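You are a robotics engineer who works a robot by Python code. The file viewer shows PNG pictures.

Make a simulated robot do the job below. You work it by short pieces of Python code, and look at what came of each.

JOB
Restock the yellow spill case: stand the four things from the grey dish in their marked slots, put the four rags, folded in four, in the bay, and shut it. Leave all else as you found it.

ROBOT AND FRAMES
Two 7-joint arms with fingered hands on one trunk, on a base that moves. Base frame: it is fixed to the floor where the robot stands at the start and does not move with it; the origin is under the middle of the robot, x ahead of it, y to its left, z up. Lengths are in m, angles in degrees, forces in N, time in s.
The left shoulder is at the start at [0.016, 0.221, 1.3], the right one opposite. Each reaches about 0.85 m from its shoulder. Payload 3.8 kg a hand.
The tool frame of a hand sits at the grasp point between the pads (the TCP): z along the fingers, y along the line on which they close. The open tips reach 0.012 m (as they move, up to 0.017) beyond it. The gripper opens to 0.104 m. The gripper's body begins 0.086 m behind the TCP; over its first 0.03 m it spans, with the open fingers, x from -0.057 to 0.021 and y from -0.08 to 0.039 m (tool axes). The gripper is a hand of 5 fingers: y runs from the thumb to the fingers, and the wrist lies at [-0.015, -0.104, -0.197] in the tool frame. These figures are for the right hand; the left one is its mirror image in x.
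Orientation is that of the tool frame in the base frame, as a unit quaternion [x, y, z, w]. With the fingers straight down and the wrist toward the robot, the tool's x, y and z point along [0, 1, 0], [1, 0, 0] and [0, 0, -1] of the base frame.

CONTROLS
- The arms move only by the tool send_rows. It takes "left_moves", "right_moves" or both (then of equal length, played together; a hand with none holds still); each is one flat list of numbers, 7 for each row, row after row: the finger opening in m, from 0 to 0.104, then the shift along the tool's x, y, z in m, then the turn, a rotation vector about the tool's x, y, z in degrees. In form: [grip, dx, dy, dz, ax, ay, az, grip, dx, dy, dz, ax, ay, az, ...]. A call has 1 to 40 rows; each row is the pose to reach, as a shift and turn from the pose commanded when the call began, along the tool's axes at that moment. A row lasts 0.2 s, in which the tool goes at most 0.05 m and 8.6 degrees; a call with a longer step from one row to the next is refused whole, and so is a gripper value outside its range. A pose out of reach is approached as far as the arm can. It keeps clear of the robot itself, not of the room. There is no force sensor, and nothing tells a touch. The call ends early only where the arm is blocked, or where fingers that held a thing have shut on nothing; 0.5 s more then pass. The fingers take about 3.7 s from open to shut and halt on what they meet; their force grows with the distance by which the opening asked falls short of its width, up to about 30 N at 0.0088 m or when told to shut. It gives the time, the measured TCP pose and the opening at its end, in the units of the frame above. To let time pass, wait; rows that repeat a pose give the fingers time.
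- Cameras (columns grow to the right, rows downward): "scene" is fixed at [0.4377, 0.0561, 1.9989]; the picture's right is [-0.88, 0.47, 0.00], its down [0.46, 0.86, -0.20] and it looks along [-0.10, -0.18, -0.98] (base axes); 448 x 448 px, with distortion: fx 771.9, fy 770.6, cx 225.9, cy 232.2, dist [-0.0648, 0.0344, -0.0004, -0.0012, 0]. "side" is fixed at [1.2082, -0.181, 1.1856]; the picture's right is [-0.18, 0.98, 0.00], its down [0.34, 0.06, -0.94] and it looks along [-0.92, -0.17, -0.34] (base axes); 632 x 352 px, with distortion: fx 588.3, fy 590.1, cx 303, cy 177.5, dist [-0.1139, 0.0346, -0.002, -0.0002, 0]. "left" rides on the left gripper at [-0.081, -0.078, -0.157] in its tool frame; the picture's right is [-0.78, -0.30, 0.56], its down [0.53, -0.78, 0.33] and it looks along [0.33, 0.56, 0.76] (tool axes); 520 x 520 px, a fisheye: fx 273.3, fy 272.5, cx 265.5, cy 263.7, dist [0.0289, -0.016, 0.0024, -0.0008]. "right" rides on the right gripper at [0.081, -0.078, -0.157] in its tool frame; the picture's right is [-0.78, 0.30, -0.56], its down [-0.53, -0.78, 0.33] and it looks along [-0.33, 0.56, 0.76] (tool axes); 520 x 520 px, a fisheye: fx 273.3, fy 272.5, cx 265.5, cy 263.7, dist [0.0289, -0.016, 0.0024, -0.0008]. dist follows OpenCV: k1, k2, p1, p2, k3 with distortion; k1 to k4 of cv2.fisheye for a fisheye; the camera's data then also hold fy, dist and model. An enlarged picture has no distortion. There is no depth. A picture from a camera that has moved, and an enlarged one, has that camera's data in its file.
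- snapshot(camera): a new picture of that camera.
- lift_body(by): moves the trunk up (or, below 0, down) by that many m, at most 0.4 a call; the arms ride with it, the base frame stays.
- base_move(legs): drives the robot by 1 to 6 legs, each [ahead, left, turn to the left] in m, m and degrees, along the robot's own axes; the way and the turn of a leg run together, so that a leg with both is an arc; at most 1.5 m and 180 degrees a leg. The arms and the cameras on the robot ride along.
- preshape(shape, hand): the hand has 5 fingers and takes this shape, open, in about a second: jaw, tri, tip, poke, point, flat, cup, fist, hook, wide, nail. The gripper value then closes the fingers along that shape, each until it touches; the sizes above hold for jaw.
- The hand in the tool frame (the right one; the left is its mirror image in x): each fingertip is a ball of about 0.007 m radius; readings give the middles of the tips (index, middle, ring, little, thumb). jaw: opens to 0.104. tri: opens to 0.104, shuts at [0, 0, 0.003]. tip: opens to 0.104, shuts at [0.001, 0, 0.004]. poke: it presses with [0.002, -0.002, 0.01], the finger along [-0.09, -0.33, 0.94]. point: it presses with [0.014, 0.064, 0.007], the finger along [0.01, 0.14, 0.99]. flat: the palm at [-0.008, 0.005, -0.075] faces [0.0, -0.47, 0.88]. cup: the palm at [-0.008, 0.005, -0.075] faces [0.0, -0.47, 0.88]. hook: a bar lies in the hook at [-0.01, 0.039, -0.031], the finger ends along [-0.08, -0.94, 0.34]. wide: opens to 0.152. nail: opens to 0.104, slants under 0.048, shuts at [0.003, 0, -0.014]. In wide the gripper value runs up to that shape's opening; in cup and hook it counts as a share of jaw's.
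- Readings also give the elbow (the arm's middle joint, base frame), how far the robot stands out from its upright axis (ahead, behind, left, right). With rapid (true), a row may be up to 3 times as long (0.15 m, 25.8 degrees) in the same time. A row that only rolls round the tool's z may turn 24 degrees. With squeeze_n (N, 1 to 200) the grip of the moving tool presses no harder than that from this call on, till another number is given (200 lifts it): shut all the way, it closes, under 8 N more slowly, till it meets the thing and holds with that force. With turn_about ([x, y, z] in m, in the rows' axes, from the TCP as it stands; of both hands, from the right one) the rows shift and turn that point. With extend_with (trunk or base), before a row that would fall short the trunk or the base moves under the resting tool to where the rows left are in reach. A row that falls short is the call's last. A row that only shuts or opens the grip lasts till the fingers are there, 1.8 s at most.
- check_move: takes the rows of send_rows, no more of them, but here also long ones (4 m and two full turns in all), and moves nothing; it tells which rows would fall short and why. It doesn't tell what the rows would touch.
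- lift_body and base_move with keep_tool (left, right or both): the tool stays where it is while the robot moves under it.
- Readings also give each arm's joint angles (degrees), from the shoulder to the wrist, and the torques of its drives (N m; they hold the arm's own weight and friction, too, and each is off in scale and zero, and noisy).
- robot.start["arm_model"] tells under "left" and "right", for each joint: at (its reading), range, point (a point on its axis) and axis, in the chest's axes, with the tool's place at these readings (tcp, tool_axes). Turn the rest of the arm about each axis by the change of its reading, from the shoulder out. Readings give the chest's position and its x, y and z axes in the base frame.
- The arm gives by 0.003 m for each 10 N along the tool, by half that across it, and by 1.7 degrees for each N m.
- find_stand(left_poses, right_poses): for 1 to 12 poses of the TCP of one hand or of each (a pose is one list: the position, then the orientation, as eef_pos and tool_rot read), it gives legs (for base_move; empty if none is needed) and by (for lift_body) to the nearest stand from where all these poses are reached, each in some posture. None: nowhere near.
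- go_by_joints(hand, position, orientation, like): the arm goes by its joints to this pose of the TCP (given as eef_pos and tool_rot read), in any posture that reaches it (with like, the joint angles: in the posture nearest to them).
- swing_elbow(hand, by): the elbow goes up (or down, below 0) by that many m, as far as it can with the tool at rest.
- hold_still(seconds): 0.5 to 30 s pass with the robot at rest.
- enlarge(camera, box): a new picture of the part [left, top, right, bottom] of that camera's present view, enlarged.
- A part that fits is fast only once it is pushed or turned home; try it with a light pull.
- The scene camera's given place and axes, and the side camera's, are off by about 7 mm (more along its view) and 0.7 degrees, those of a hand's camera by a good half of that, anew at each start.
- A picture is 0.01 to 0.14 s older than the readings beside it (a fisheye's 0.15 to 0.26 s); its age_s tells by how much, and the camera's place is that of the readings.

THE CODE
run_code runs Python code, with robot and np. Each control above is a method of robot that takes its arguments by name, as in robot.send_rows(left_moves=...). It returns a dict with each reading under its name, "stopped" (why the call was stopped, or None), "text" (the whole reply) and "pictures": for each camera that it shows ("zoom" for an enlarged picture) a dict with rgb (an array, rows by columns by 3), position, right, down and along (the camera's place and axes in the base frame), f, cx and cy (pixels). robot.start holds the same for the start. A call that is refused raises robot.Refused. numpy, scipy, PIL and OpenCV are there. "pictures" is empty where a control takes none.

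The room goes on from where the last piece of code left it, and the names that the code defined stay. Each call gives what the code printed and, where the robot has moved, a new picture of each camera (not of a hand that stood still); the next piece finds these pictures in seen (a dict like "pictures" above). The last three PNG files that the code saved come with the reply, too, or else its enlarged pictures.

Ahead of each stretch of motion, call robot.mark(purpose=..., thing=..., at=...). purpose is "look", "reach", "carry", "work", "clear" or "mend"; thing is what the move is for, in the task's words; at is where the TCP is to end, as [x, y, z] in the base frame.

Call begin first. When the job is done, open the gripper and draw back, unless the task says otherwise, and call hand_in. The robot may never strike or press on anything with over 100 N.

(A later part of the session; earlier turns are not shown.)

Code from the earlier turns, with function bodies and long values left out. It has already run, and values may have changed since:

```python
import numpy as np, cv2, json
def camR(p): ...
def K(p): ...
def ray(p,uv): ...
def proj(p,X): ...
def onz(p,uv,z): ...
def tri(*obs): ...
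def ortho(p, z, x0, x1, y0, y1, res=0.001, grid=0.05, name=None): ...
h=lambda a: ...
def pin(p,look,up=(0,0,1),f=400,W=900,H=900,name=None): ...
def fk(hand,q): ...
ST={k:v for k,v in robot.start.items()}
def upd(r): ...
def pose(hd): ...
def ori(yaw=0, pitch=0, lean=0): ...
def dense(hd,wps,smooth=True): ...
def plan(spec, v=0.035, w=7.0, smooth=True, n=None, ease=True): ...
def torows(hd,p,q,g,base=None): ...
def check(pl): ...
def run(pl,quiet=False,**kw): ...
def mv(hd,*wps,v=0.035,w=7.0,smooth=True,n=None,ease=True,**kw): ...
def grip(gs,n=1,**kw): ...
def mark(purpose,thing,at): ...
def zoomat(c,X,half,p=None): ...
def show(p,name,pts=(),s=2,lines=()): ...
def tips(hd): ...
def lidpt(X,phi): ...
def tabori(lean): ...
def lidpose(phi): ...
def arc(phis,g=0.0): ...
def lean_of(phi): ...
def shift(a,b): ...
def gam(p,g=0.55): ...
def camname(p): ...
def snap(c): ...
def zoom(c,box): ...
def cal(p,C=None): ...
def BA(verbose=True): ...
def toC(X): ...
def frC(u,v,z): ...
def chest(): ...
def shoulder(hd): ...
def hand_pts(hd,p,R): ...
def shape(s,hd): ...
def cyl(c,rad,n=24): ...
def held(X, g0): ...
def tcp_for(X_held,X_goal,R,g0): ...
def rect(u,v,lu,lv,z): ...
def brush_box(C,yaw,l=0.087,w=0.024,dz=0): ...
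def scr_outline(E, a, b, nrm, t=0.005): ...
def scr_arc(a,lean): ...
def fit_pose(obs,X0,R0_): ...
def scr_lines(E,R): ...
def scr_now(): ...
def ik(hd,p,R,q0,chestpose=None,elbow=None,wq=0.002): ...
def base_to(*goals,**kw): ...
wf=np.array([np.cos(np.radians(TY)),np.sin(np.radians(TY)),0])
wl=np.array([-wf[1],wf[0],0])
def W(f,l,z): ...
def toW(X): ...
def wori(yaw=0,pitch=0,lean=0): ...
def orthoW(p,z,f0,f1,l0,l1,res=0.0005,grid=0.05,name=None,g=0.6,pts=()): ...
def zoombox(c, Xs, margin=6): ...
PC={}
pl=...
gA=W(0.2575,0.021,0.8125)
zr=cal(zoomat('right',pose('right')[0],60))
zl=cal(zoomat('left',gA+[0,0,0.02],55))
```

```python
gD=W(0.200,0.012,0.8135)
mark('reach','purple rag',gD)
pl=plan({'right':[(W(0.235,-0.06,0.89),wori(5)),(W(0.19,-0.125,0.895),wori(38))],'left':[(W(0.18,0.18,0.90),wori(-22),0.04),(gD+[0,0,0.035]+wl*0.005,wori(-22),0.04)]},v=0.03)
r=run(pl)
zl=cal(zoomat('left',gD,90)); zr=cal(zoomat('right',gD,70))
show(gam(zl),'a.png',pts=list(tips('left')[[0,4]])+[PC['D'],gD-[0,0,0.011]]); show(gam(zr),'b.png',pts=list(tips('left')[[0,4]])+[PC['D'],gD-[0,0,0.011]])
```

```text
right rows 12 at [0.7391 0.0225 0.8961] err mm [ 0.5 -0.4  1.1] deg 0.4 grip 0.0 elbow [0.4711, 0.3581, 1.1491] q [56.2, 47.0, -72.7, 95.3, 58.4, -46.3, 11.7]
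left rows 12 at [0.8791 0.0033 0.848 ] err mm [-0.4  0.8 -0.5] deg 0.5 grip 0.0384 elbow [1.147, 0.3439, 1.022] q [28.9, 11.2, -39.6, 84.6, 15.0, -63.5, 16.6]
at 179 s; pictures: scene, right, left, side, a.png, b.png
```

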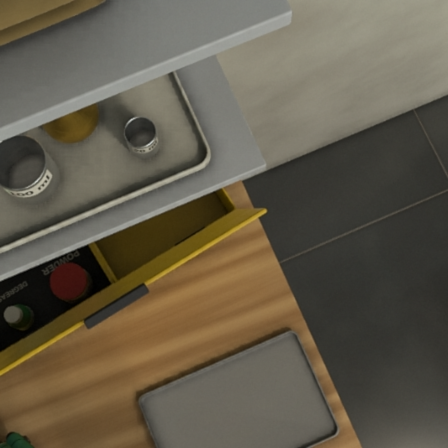

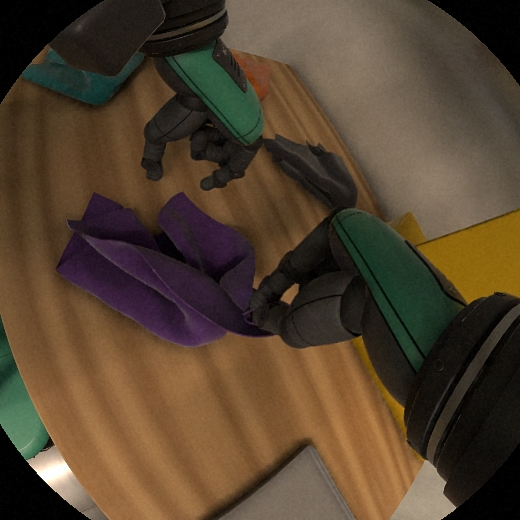

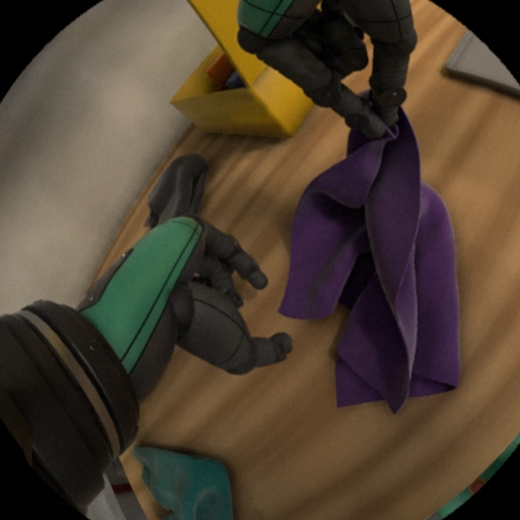

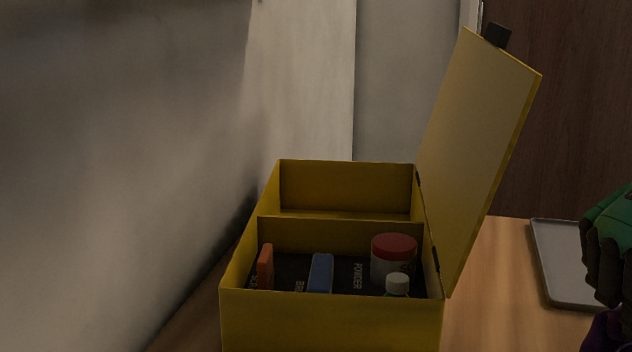

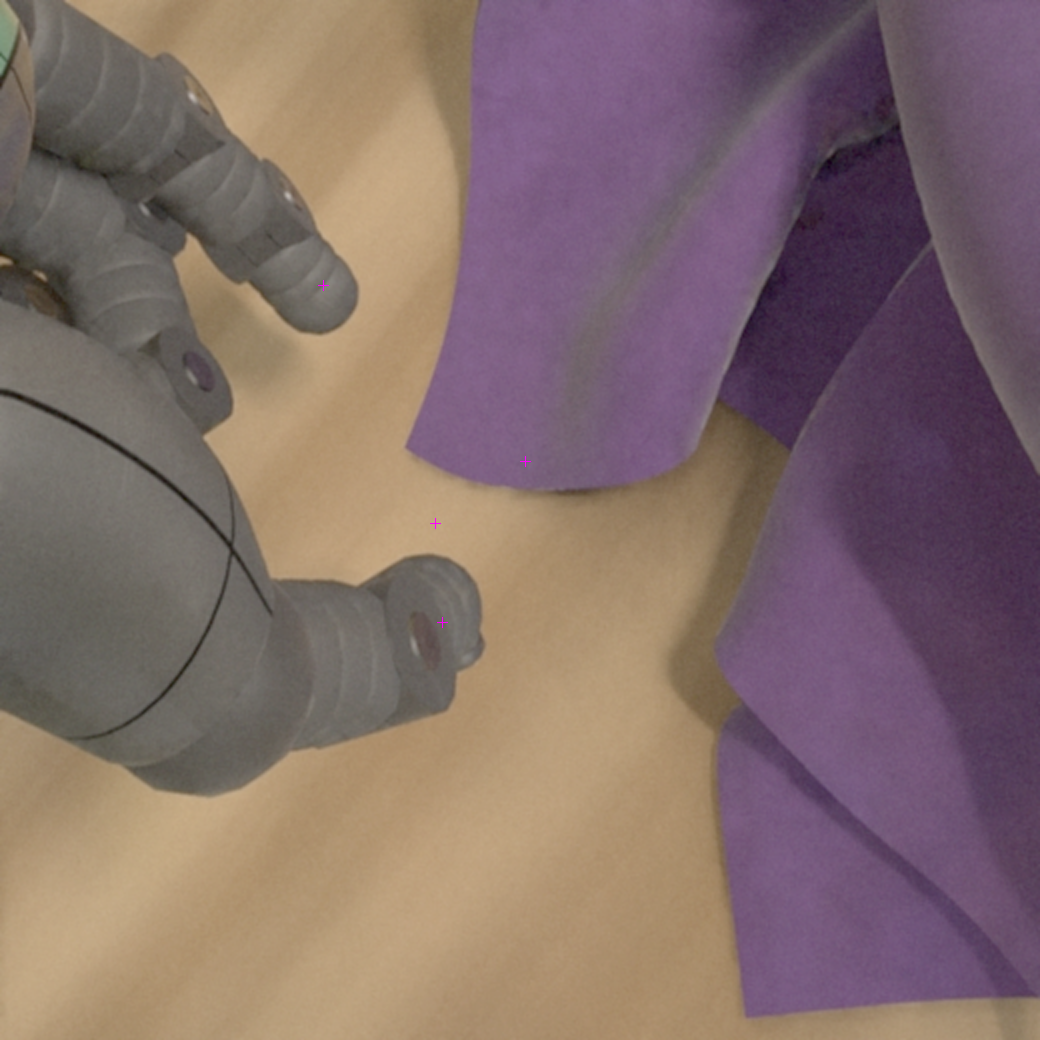

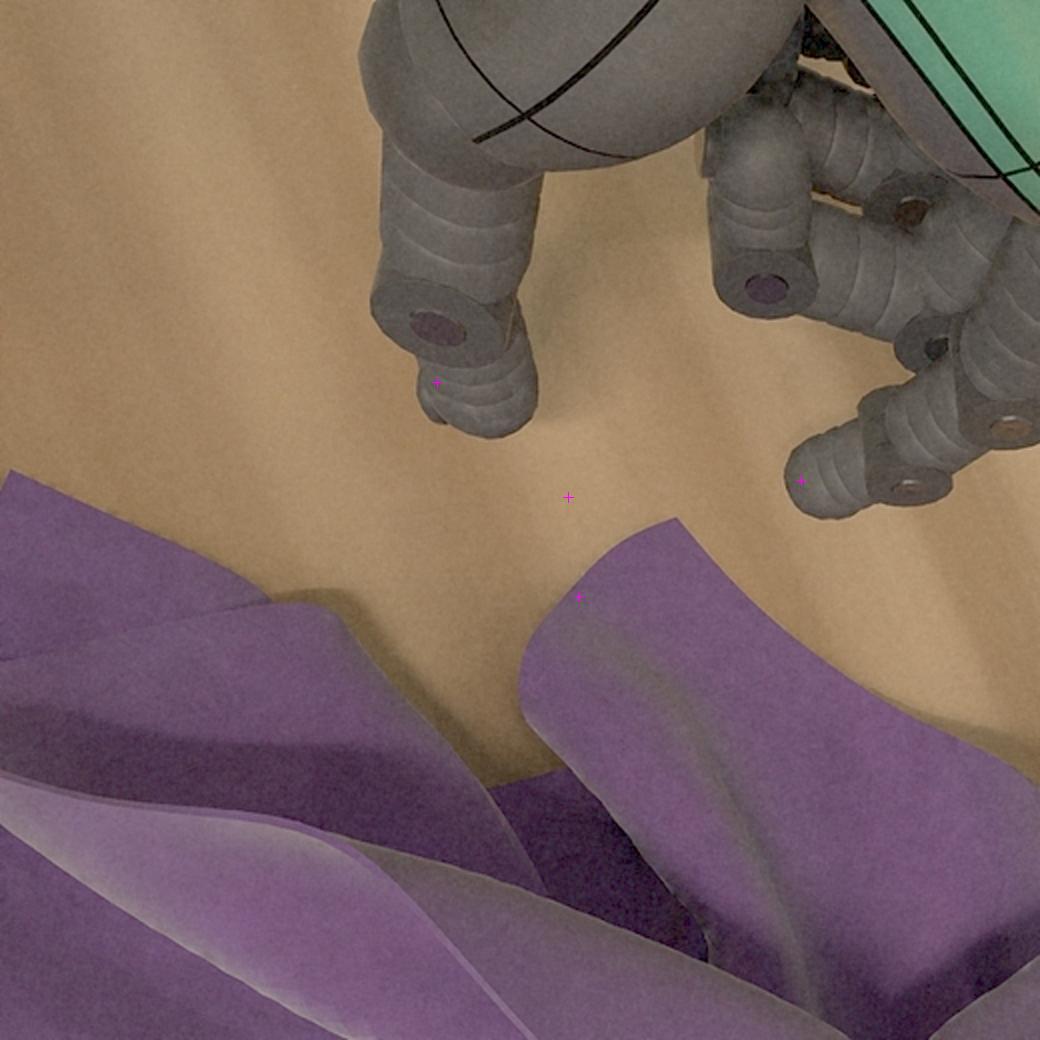

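```python
X,e_=tri((zl,h((405,448))),(zr,h((677,517)))); print(toW(X),e_)
D0=onz(zl,h((405,448)),0.805); E1=onz(zl,h((460,265)),0.804); E2=onz(zl,h((590,490)),0.802); print(toW(D0),toW(E1),toW(E2))
def corner_grasp(C0,E1,E2,d=0.018):
    a=(E1-C0)*[1,1,0]; b=(E2-C0)*[1,1,0]; m=a/np.linalg.norm(a)+b/np.linalg.norm(b); m/=np.linalg.norm(m)
    ang=np.degrees(np.arctan2(m@wl,m@wf)); g=C0+m*d; print('grasp',toW(g),'bisector',round(ang,1)); return g,ang
g,ang=corner_grasp(D0,E1,E2,0.019)
```

```text
[0.2268 0.028  0.795 ] [0.0019 0.0019]
[0.2185 0.0249 0.805 ] [ 0.2339 -0.0059  0.804 ] [0.1879 0.008  0.802 ]
grasp [0.2129 0.0068 0.805 ] bisector -107.3
at 179 s; pictures: none, as the robot has not moved
```

```python
gD=np.array([g[0],g[1],0.8115])
mark('reach','purple rag',gD)
r=mv('left',(gD+[0,0,0.012],wori(-19),0.026),(gD,None,0.024),v=[0.015,0.006])
zr=cal(zoomat('right',gD,45)); show(gam(zr),'a.png',s=1)
r=grip({'left':0.0},squeeze_n=15); print(ST['left_fingertips'],ST['left_eef_pos'])
zr=cal(zoomat('right',gD,45)); show(gam(zr),'b.png',s=1)
mark('work','purple rag',gD+[0,0,0.035])
r=mv('left',(gD+[0,0,0.035]+wl*0.005,),v=0.012); print(ST['left_fingertips'])
zr=cal(zoomat('right',gD+[0,0,0.02],55)); show(gam(zr),'c.png')
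```

```text
left rows 5 at [ 0.8673 -0.0095  0.8144] err mm [-1.   0.   2.9] deg 0.3 grip 0.0241 elbow [1.1379, 0.3291, 1.0311] q [32.7, 10.2, -45.5, 74.9, 14.0, -56.4, 24.2]
{'left': 0.0}
[[-0.0011, 0.0051, 0.0035], [0.0091, -0.0029, -0.0522], [0.0255, -0.0079, -0.0602], [0.0358, -0.0079, -0.0657], [0.0017, -0.0034, 0.004]] [0.8671, -0.0093, 0.8149]
left rows 4 at [ 0.8741 -0.0096  0.8423] err mm [ 0.8  0.3 -4.2] deg 0.4 grip 0.0 elbow [1.1472, 0.327, 1.0339] q [33.0, 11.9, -44.3, 80.1, 15.5, -61.1, 23.7]
[[-0.0025, 0.0027, 0.004], [0.0087, -0.0044, -0.0499], [0.025, -0.0072, -0.0577], [0.0369, -0.0082, -0.0639], [0.0009, -0.0086, 0.0032]]
at 186 s; pictures: scene, left, side, a.png, b.png, c.png
```

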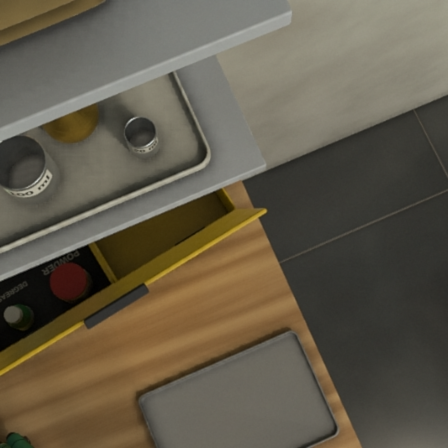

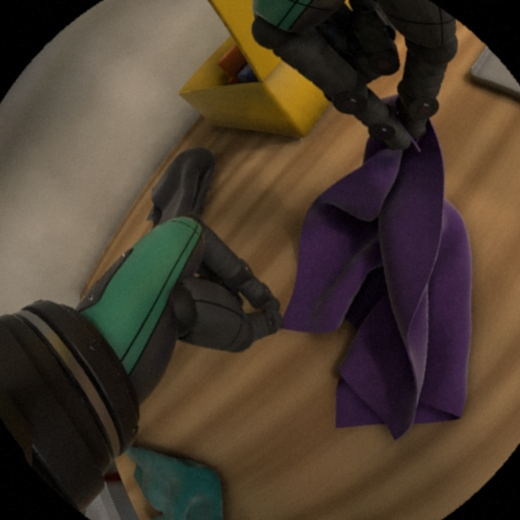

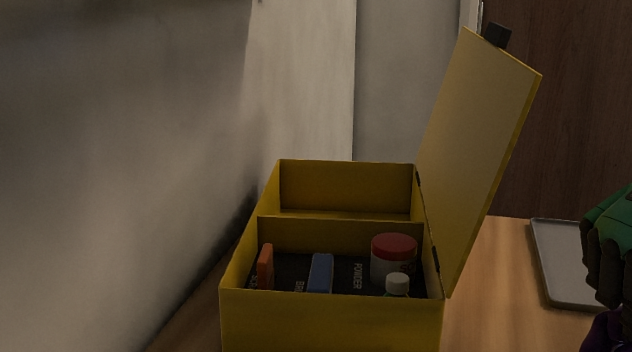

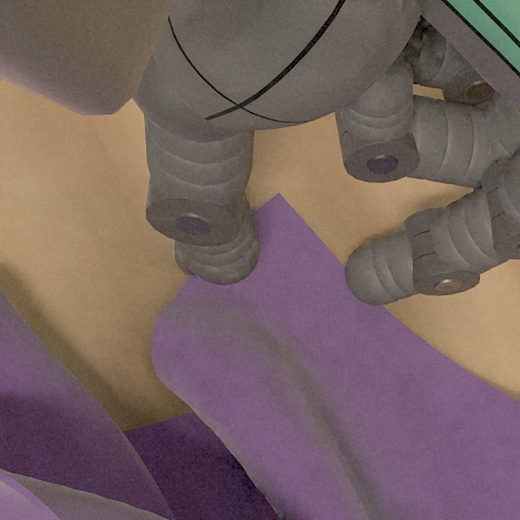

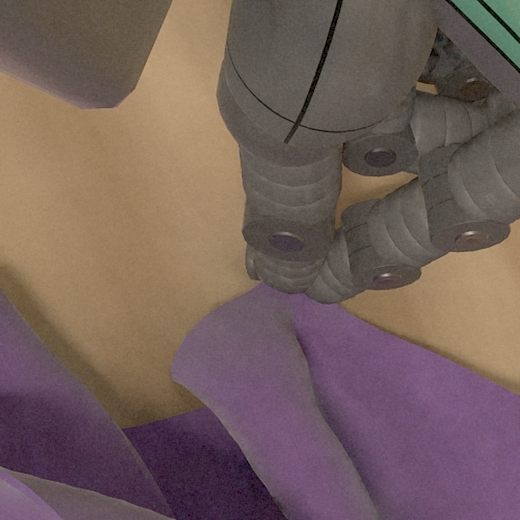

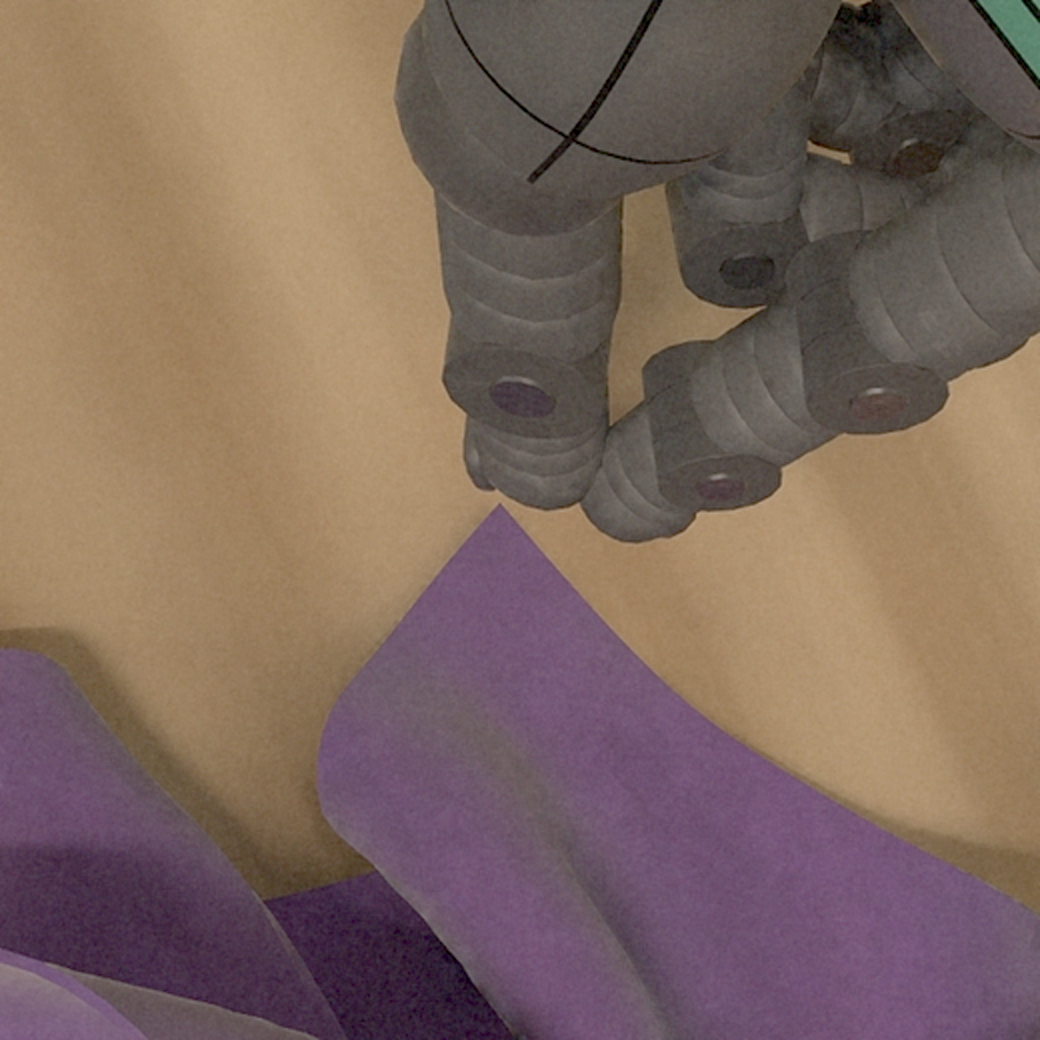

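```python
zl=cal(zoomat('left',gD,90)); show(gam(zl),'a.png')
orthoW(zl,0.803,0.14,0.30,-0.08,0.07,res=0.00025,grid=0.01,name='b.png')
```

```text
at 187 s; pictures: a.png, b.png
```

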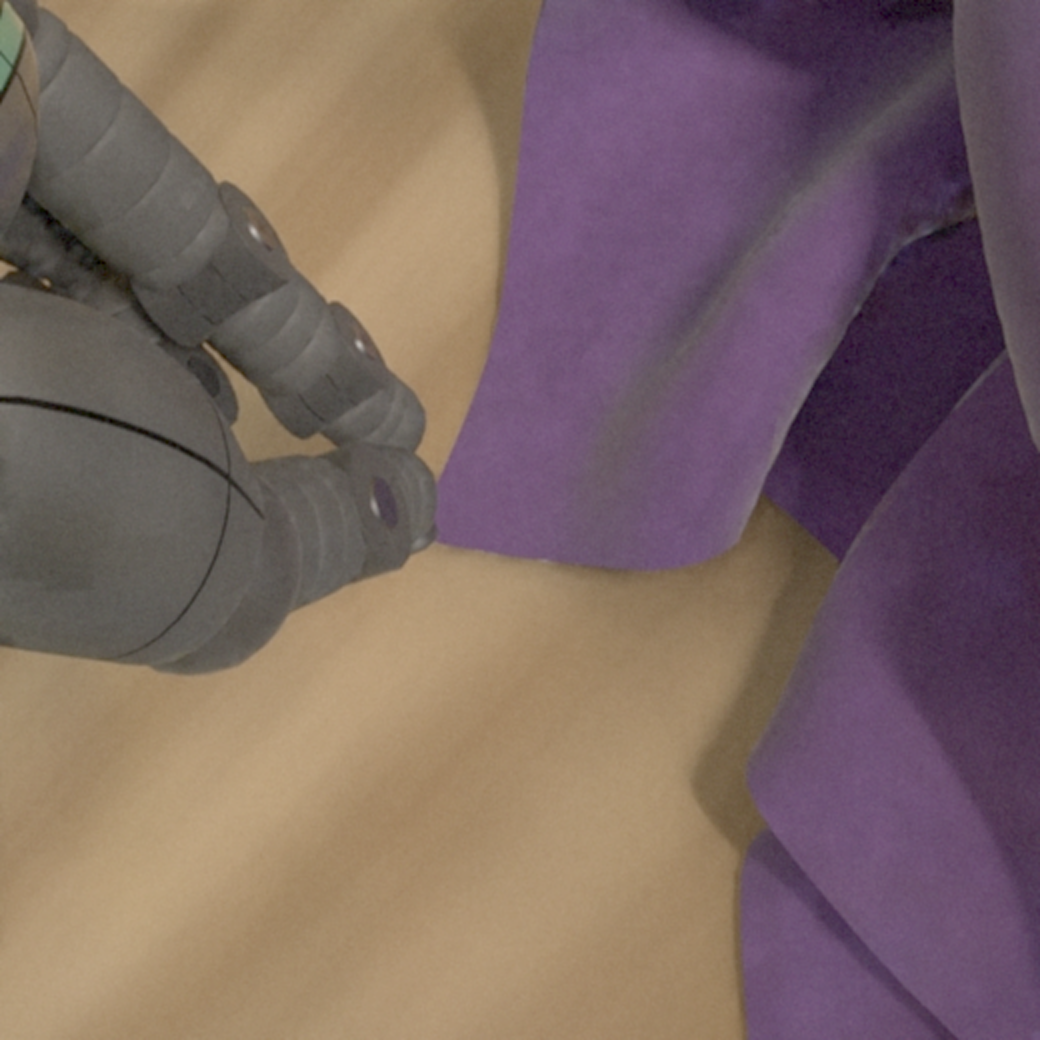

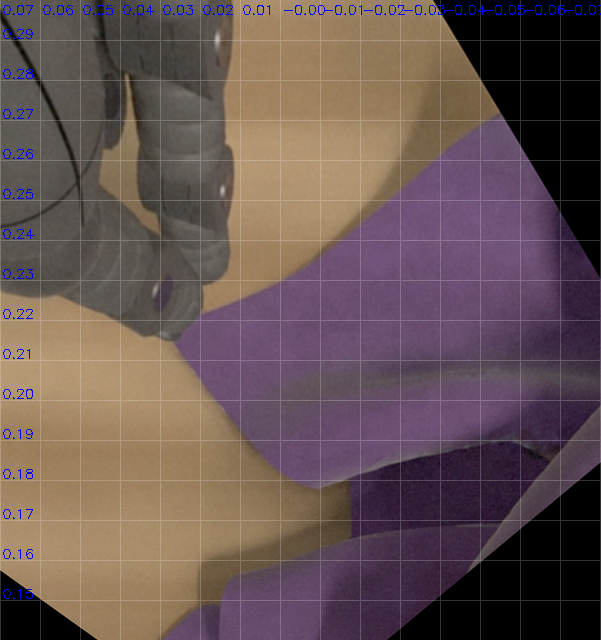

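```python
gD=W(0.202,-0.006,0.8128)
mark('mend','purple rag',gD)
r=mv('left',(gD+[0,0,0.022],wori(-14),0.036),(gD+[0,0,0.01],None,0.038),(gD,None,0.038),v=[0.015,0.01,0.006])
zr=cal(zoomat('right',gD,45)); show(gam(zr),'a.png',s=1)
r=grip({'left':0.0},squeeze_n=15); print(ST['left_fingertips'],ST['left_eef_pos'])
zr=cal(zoomat('right',gD,45)); show(gam(zr),'b.png',s=1)
r=mv('left',(gD+[0,0,0.03]+wl*0.008,),v=0.012); print(ST['left_fingertips'])
zr=cal(zoomat('right',gD+[0,0,0.02],55)); show(gam(zr),'c.png')
```

```text
left rows 9 at [0.8558 0.0018 0.8145] err mm [-0.6 -0.4  1.7] deg 0.6 grip 0.0402 elbow [1.128, 0.3391, 1.025] q [30.5, 8.1, -45.7, 76.8, 7.0, -59.2, 31.5]
{'left': 0.0193}
[[-0.0019, 0.0083, 0.0008], [0.0099, -0.0035, -0.054], [0.0252, -0.0073, -0.0604], [0.0362, -0.0068, -0.0671], [-0.0011, -0.007, -0.0014]] [0.8559, 0.0019, 0.8133]
left rows 4 at [0.8644 0.0018 0.8421] err mm [ 0.   0.1 -0.7] deg 0.2 grip 0.0112 elbow [1.138, 0.337, 1.026] q [30.7, 10.1, -44.4, 82.4, 8.7, -63.6, 30.3]
[[-0.0038, 0.0087, 0.0032], [0.0077, -0.0024, -0.0588], [0.0251, -0.006, -0.0658], [0.0369, -0.0067, -0.0708], [-0.0021, -0.0061, 0.0009]]
at 192 s; pictures: scene, left, side, a.png, b.png, c.png
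```

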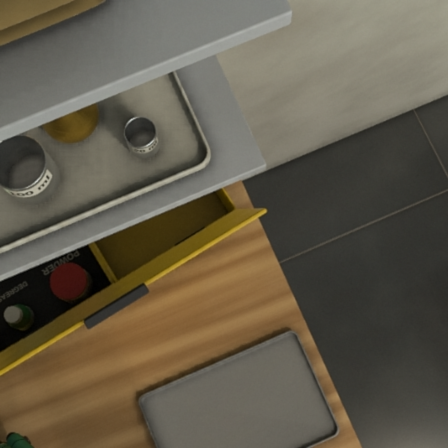

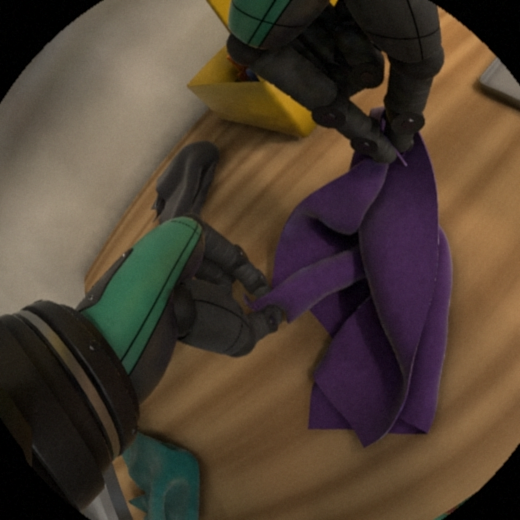

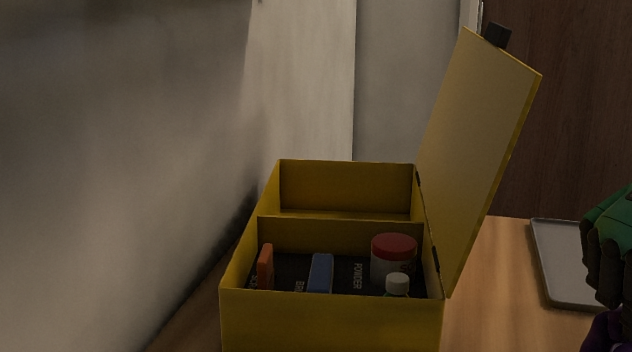

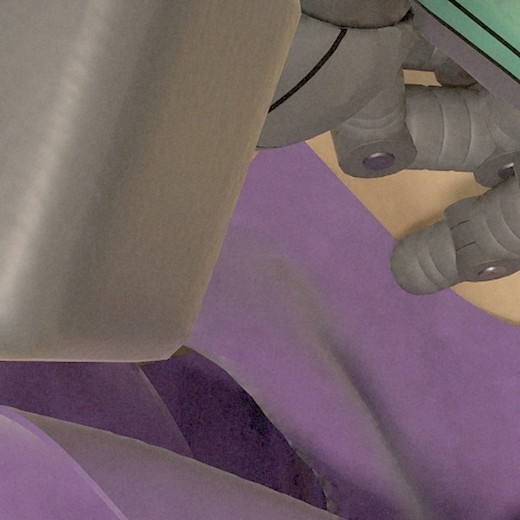

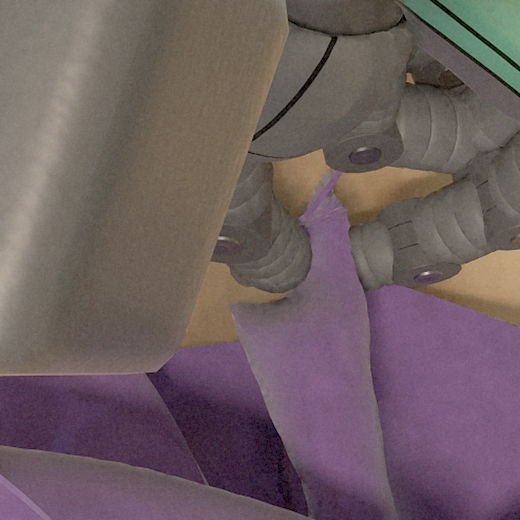

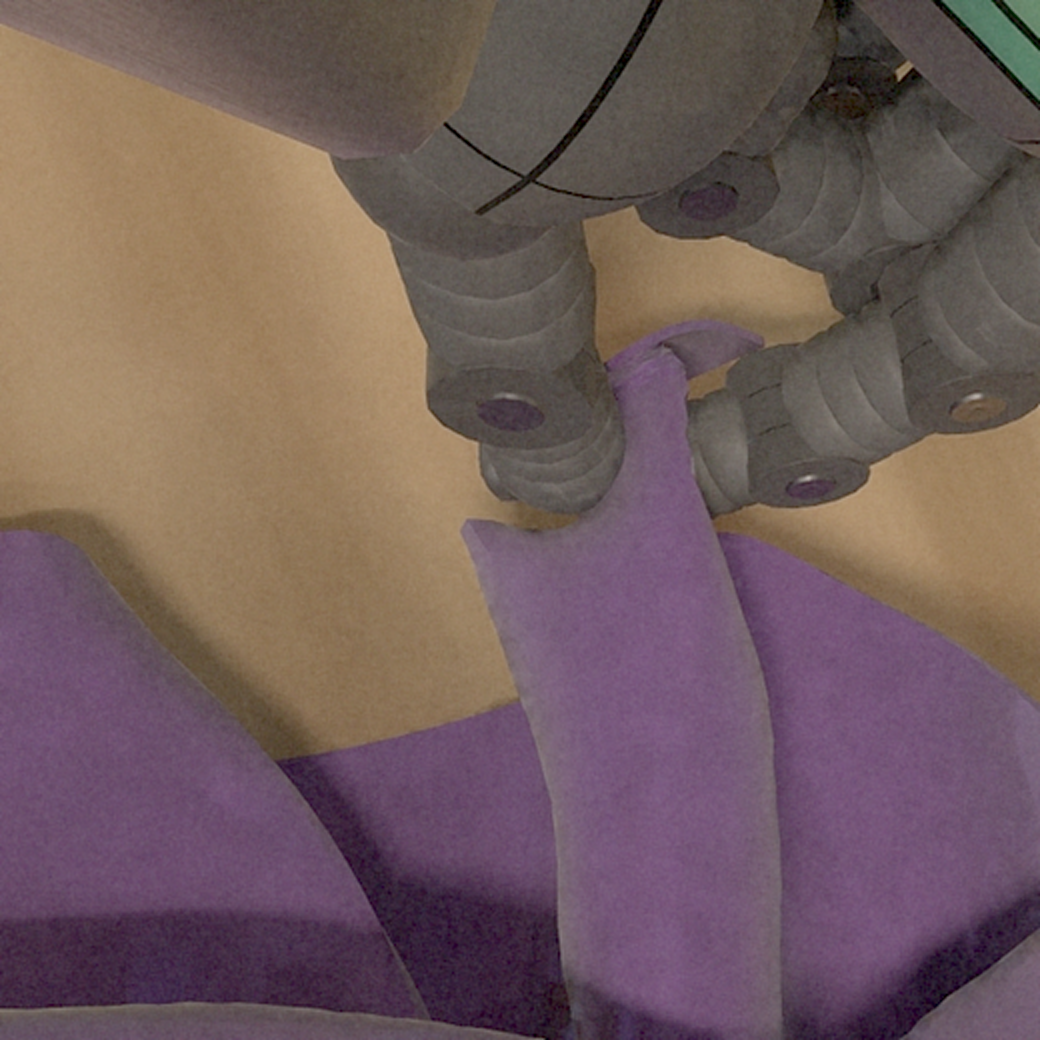

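```python
L0=0.03
mark('work','purple rag',W(0.22,L0,1.10))
pl=plan({'right':[(W(0.20,-0.10,0.97),wori(33,10)),(W(0.22,L0-0.105,1.10),wori(25,30))],'left':[(W(0.21,0.07,0.96),wori(-22,10)),(W(0.22,L0+0.095,1.10),wori(-25,30))]},v=0.025)
check(pl); r=run(pl)
print(ST['left_grip_width'],ST['right_grip_width'])
```

```text
every row is in reach
left fingertips at the last pose, as now bent (base frame): [[0.979, -0.032, 1.102], [1.008, -0.002, 1.151], [1.026, -0.005, 1.155], [1.038, -0.008, 1.159], [0.986, -0.02, 1.097]]
right fingertips at the last pose, as now bent (base frame): [[0.79, -0.013, 1.099], [0.767, 0.017, 1.151], [0.75, 0.015, 1.155], [0.737, 0.015, 1.158], [0.781, -0.008, 1.096]]
right rows 13 at [ 0.7865 -0.01    1.0999] err mm [ 0.2  0.7 -0.1] deg 0.3 grip 0.0 elbow [0.4558, 0.3691, 1.163] q [55.7, 50.9, -58.8, 118.1, 26.7, -48.1, 47.9]
left rows 13 at [ 0.9858 -0.0258  1.1008] err mm [ 0.1 -0.5  0.8] deg 0.7 grip 0.0103 elbow [1.2851, 0.3541, 1.077] q [29.4, 39.4, -24.7, 118.4, 34.3, -55.2, 18.4]
0.0103 0.0
at 195 s; pictures: scene, right, left, side
```

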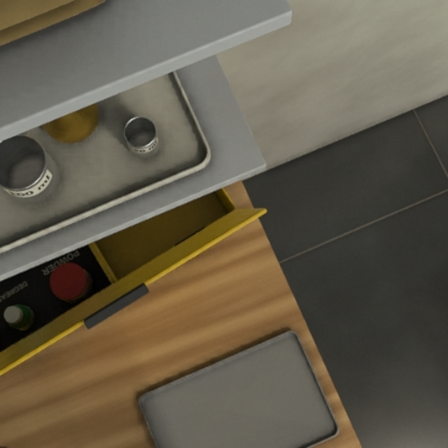

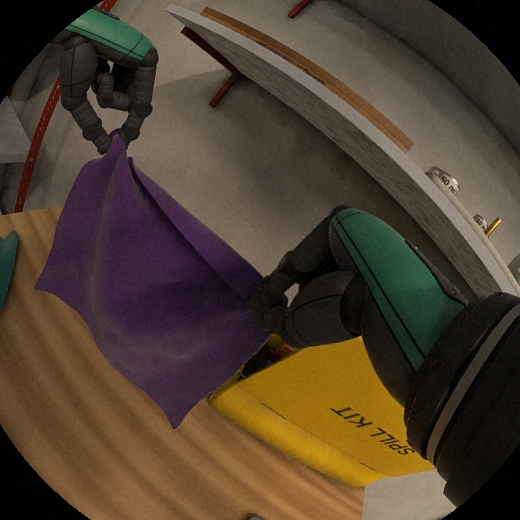

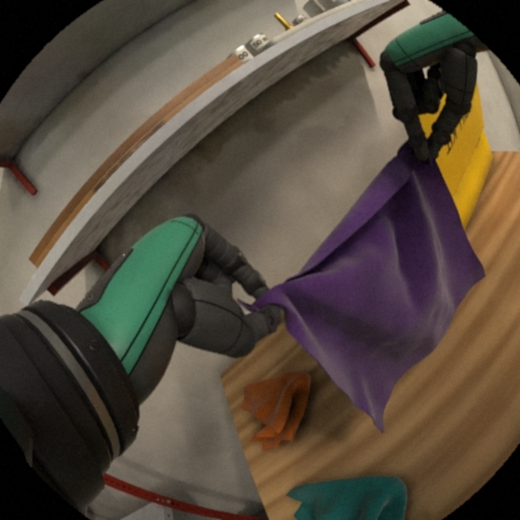

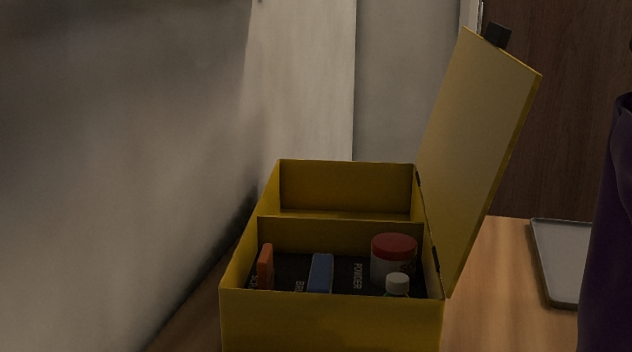

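```python
sl,sr=cal(snap('left')),cal(snap('right'))
def both(X,half,names=('a.png','b.png'),pts=(),s=2,g=0.55):
    zl=cal(zoomat('left',X,half)); zr=cal(zoomat('right',X,half))
    show(gam(zl,g),names[0],pts=pts,s=s); show(gam(zr,g),names[1],pts=pts,s=s); return zl,zr
for o in (((383,432),(35,287)),((486,276),(175,429))):
    X,e_=tri((sl,o[0]),(sr,o[1])); print(toW(X),e_)
ql=pin(sl,W(0.22,L0,0.98)-sl['position'],f=520,W=800,H=800); qr=pin(sr,W(0.22,L0,0.98)-sr['position'],f=520,W=800,H=800)
show(gam(ql),'a.png',s=1); show(gam(qr),'b.png',s=1)
```

```text
[0.1989 0.1402 0.8835] [0.0023 0.0023]
[ 0.2321 -0.1135  0.8727] [0.0026 0.0026]
at 197 s; pictures: a.png, b.png
```

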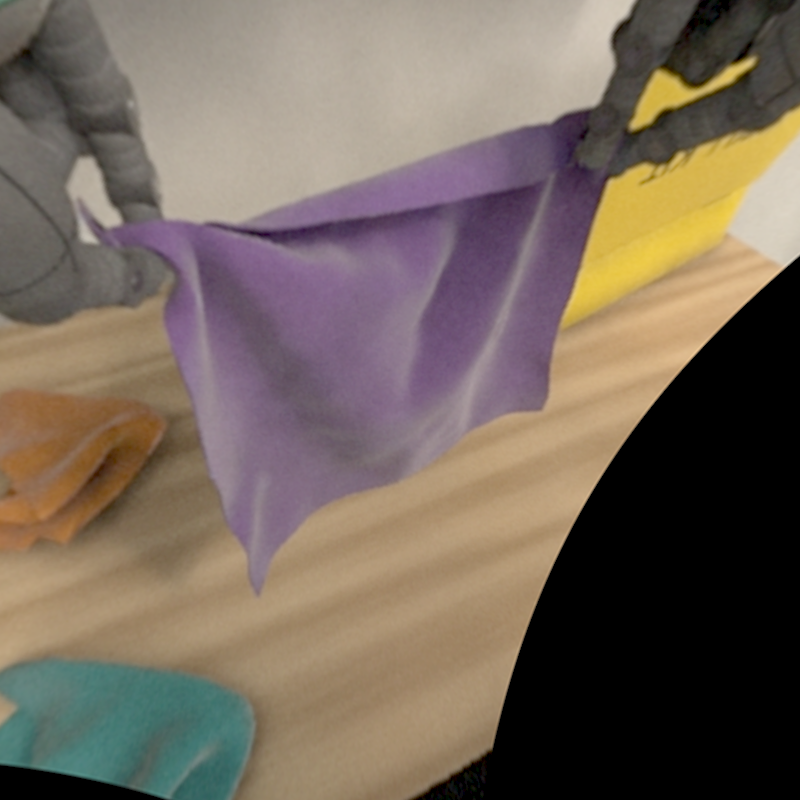

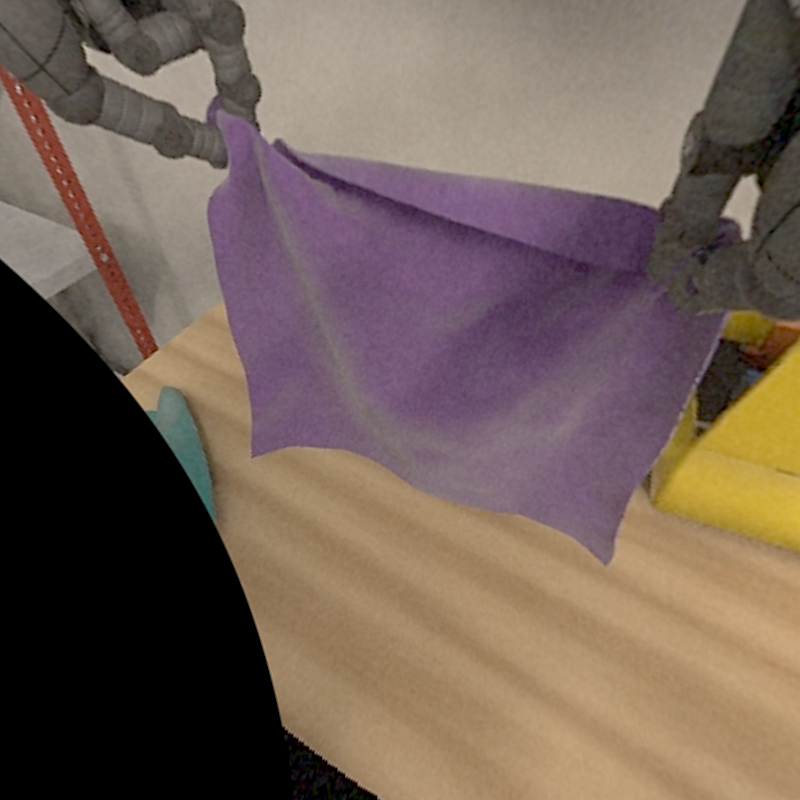

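```python
L0=0.05
def two(f,z,yaw,pitch,dl=0.1,dr=0.108,l0=None,df=0.0,dz=0.0,lean=0):
    l0=L0 if l0 is None else l0
    return (W(f-df,l0+dl,z-dz),wori(-yaw,pitch,lean)),(W(f+df,l0-dr,z+dz),wori(yaw,pitch,-lean))
def mv2(ws,**kw):
    v=kw.pop('v',0.025); w=kw.pop('w',7.0); ease=kw.pop('ease',True)
    return run(plan({'left':[a for a,b in ws],'right':[b for a,b in ws]},v=v,w=w,ease=ease),**kw)
mark('work','purple rag',W(0.10,L0,0.90))
r=mv2([two(0.262,1.06,25,25),two(0.245,1.025,25,22),two(0.17,0.965,27,14),two(0.095,0.91,30,8)],v=[0.022,0.018,0.022,0.022])
sl,sr=cal(snap('left')),cal(snap('right'))
orthoW(sl,0.802,0.0,0.36,-0.16,0.24,res=0.0005,grid=0.02,name='a.png'); orthoW(sr,0.802,0.0,0.36,-0.16,0.24,res=0.0005,grid=0.02,name='b.png')
```

```text
left rows 15 at [1.0195 0.0974 0.9088] err mm [-0.3 -0.1 -1.2] deg 0.3 grip 0.0101 elbow [1.332, 0.437, 1.08] q [7.9, 50.8, -29.5, 122.5, 35.3, -51.4, 16.0]
right rows 15 at [0.8128 0.1126 0.91  ] err mm [ 0.4 -0.2  0. ] deg 0.4 grip 0.0 elbow [0.4642, 0.3981, 1.1178] q [42.3, 49.6, -70.4, 120.8, 22.0, -53.9, 47.7]
at 201 s; pictures: scene, right, left, side, a.png, b.png
```

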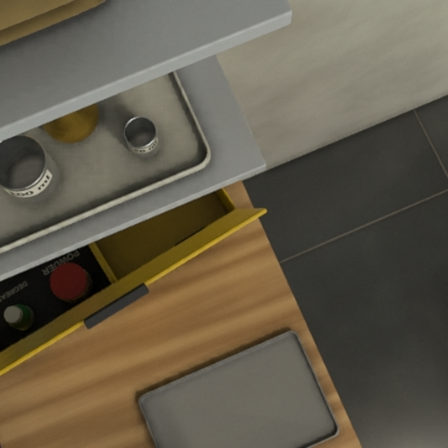

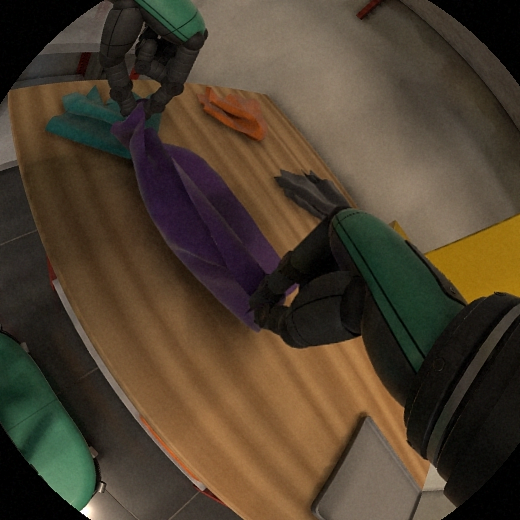

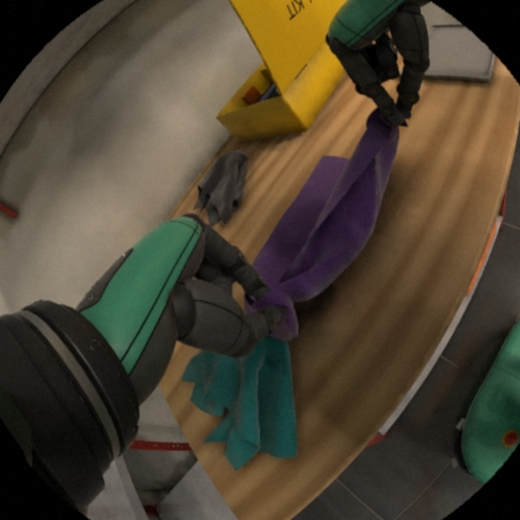

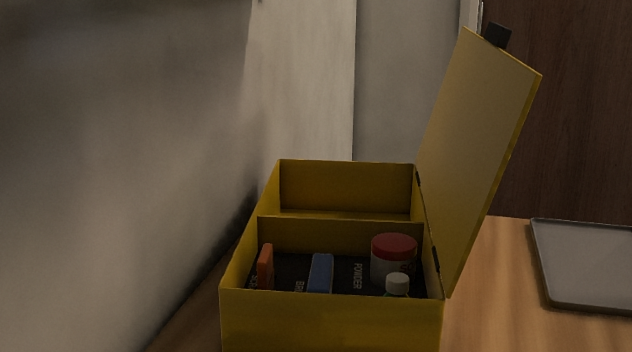

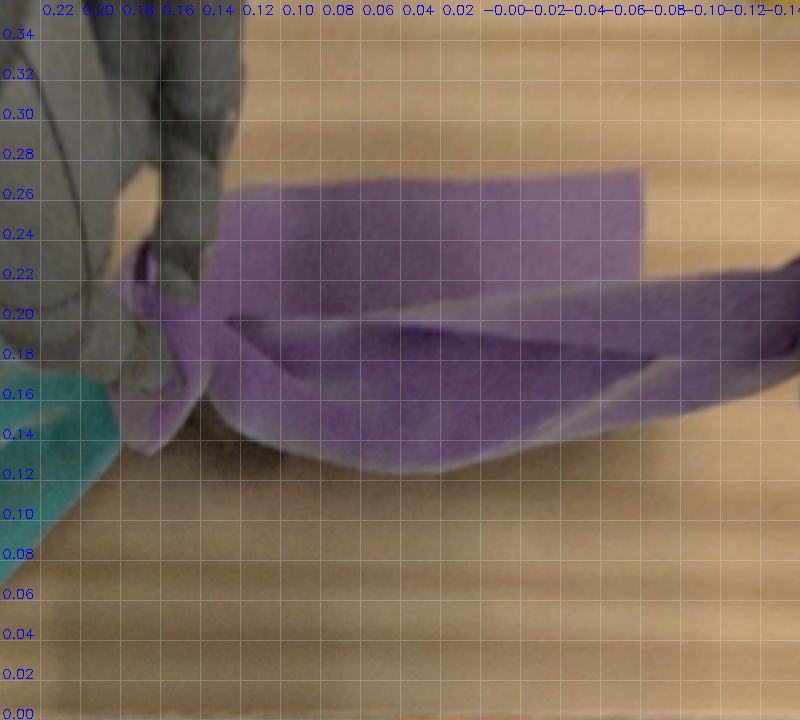

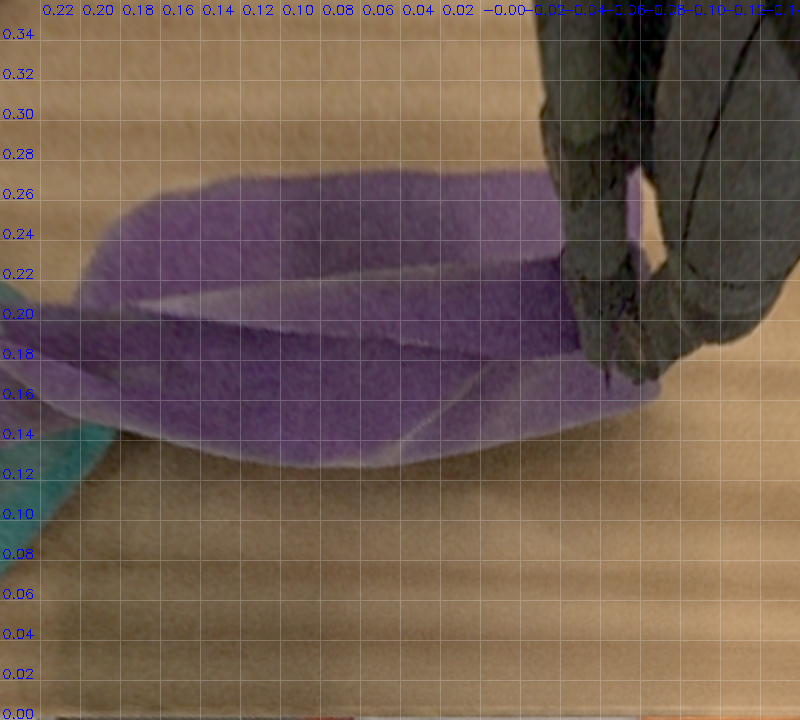

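```python
zl,zr=both(W(0.24,0.16,0.81),50)
```

```text
at 201 s; pictures: a.png, b.png
```

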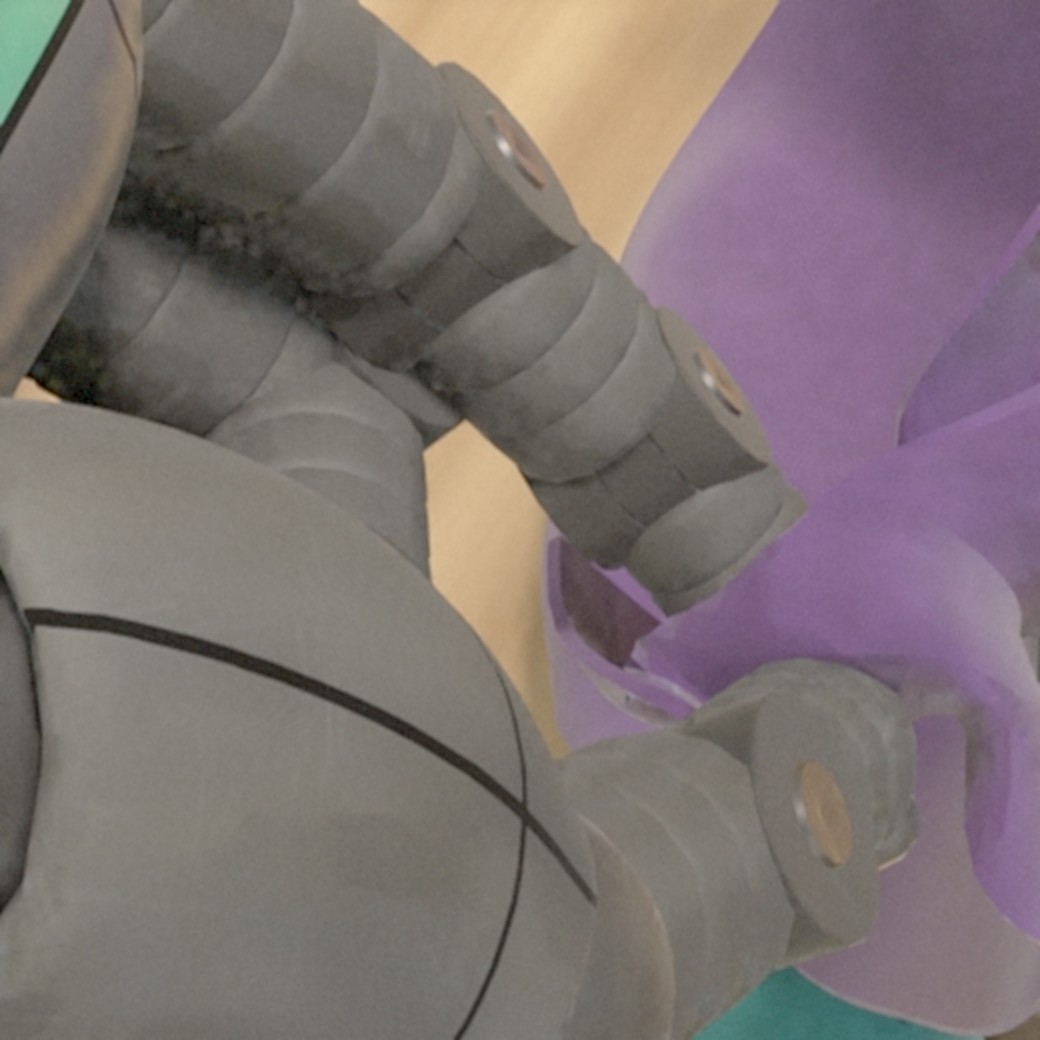

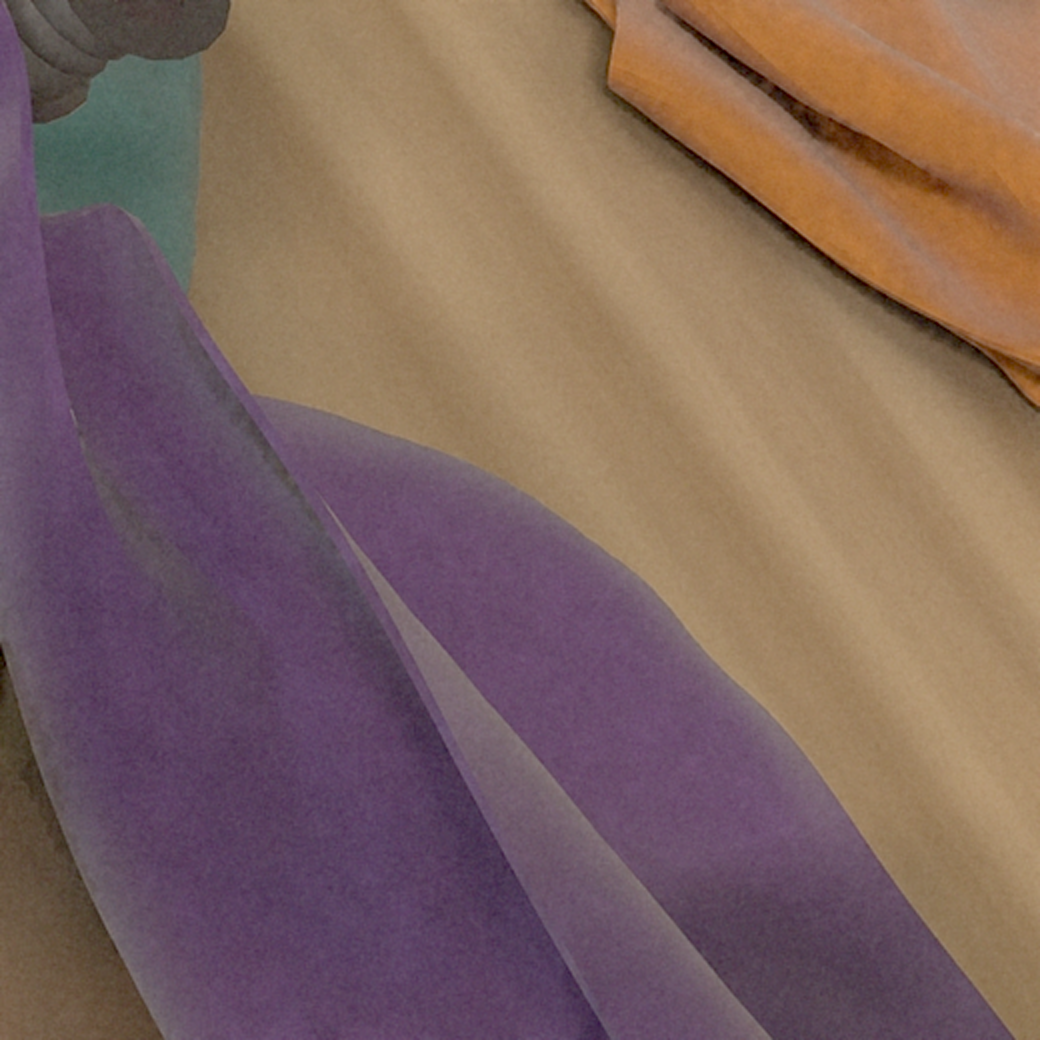

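```python
L0=0.03
mark('work','purple rag',W(0.025,L0,0.90))
r=mv2([two(0.025,0.90,32,5)],v=0.018)
sl,sr=cal(snap('left')),cal(snap('right'))
orthoW(sl,0.802,-0.02,0.30,-0.16,0.24,res=0.0005,grid=0.02,name='a.png'); orthoW(sr,0.802,-0.02,0.30,-0.16,0.24,res=0.0005,grid=0.02,name='b.png')
zr=cal(zoomat('right',W(0.19,0.13,0.81),50)); show(gam(zr),'c.png',s=1)
```

```text
left rows 6 at [1.0053 0.168  0.9002] err mm [ 0.3 -0.8  0.2] deg 0.3 grip 0.01 elbow [1.3428, 0.4659, 1.0849] q [-1.2, 53.5, -30.0, 133.0, 27.3, -54.6, 21.9]
right rows 6 at [0.7973 0.1841 0.9005] err mm [-0.2  0.1  0.5] deg 0.4 grip 0.0 elbow [0.4362, 0.433, 1.1328] q [38.0, 58.5, -73.0, 131.9, 18.9, -54.5, 50.0]
at 203 s; pictures: scene, right, left, side, a.png, b.png, c.png
```

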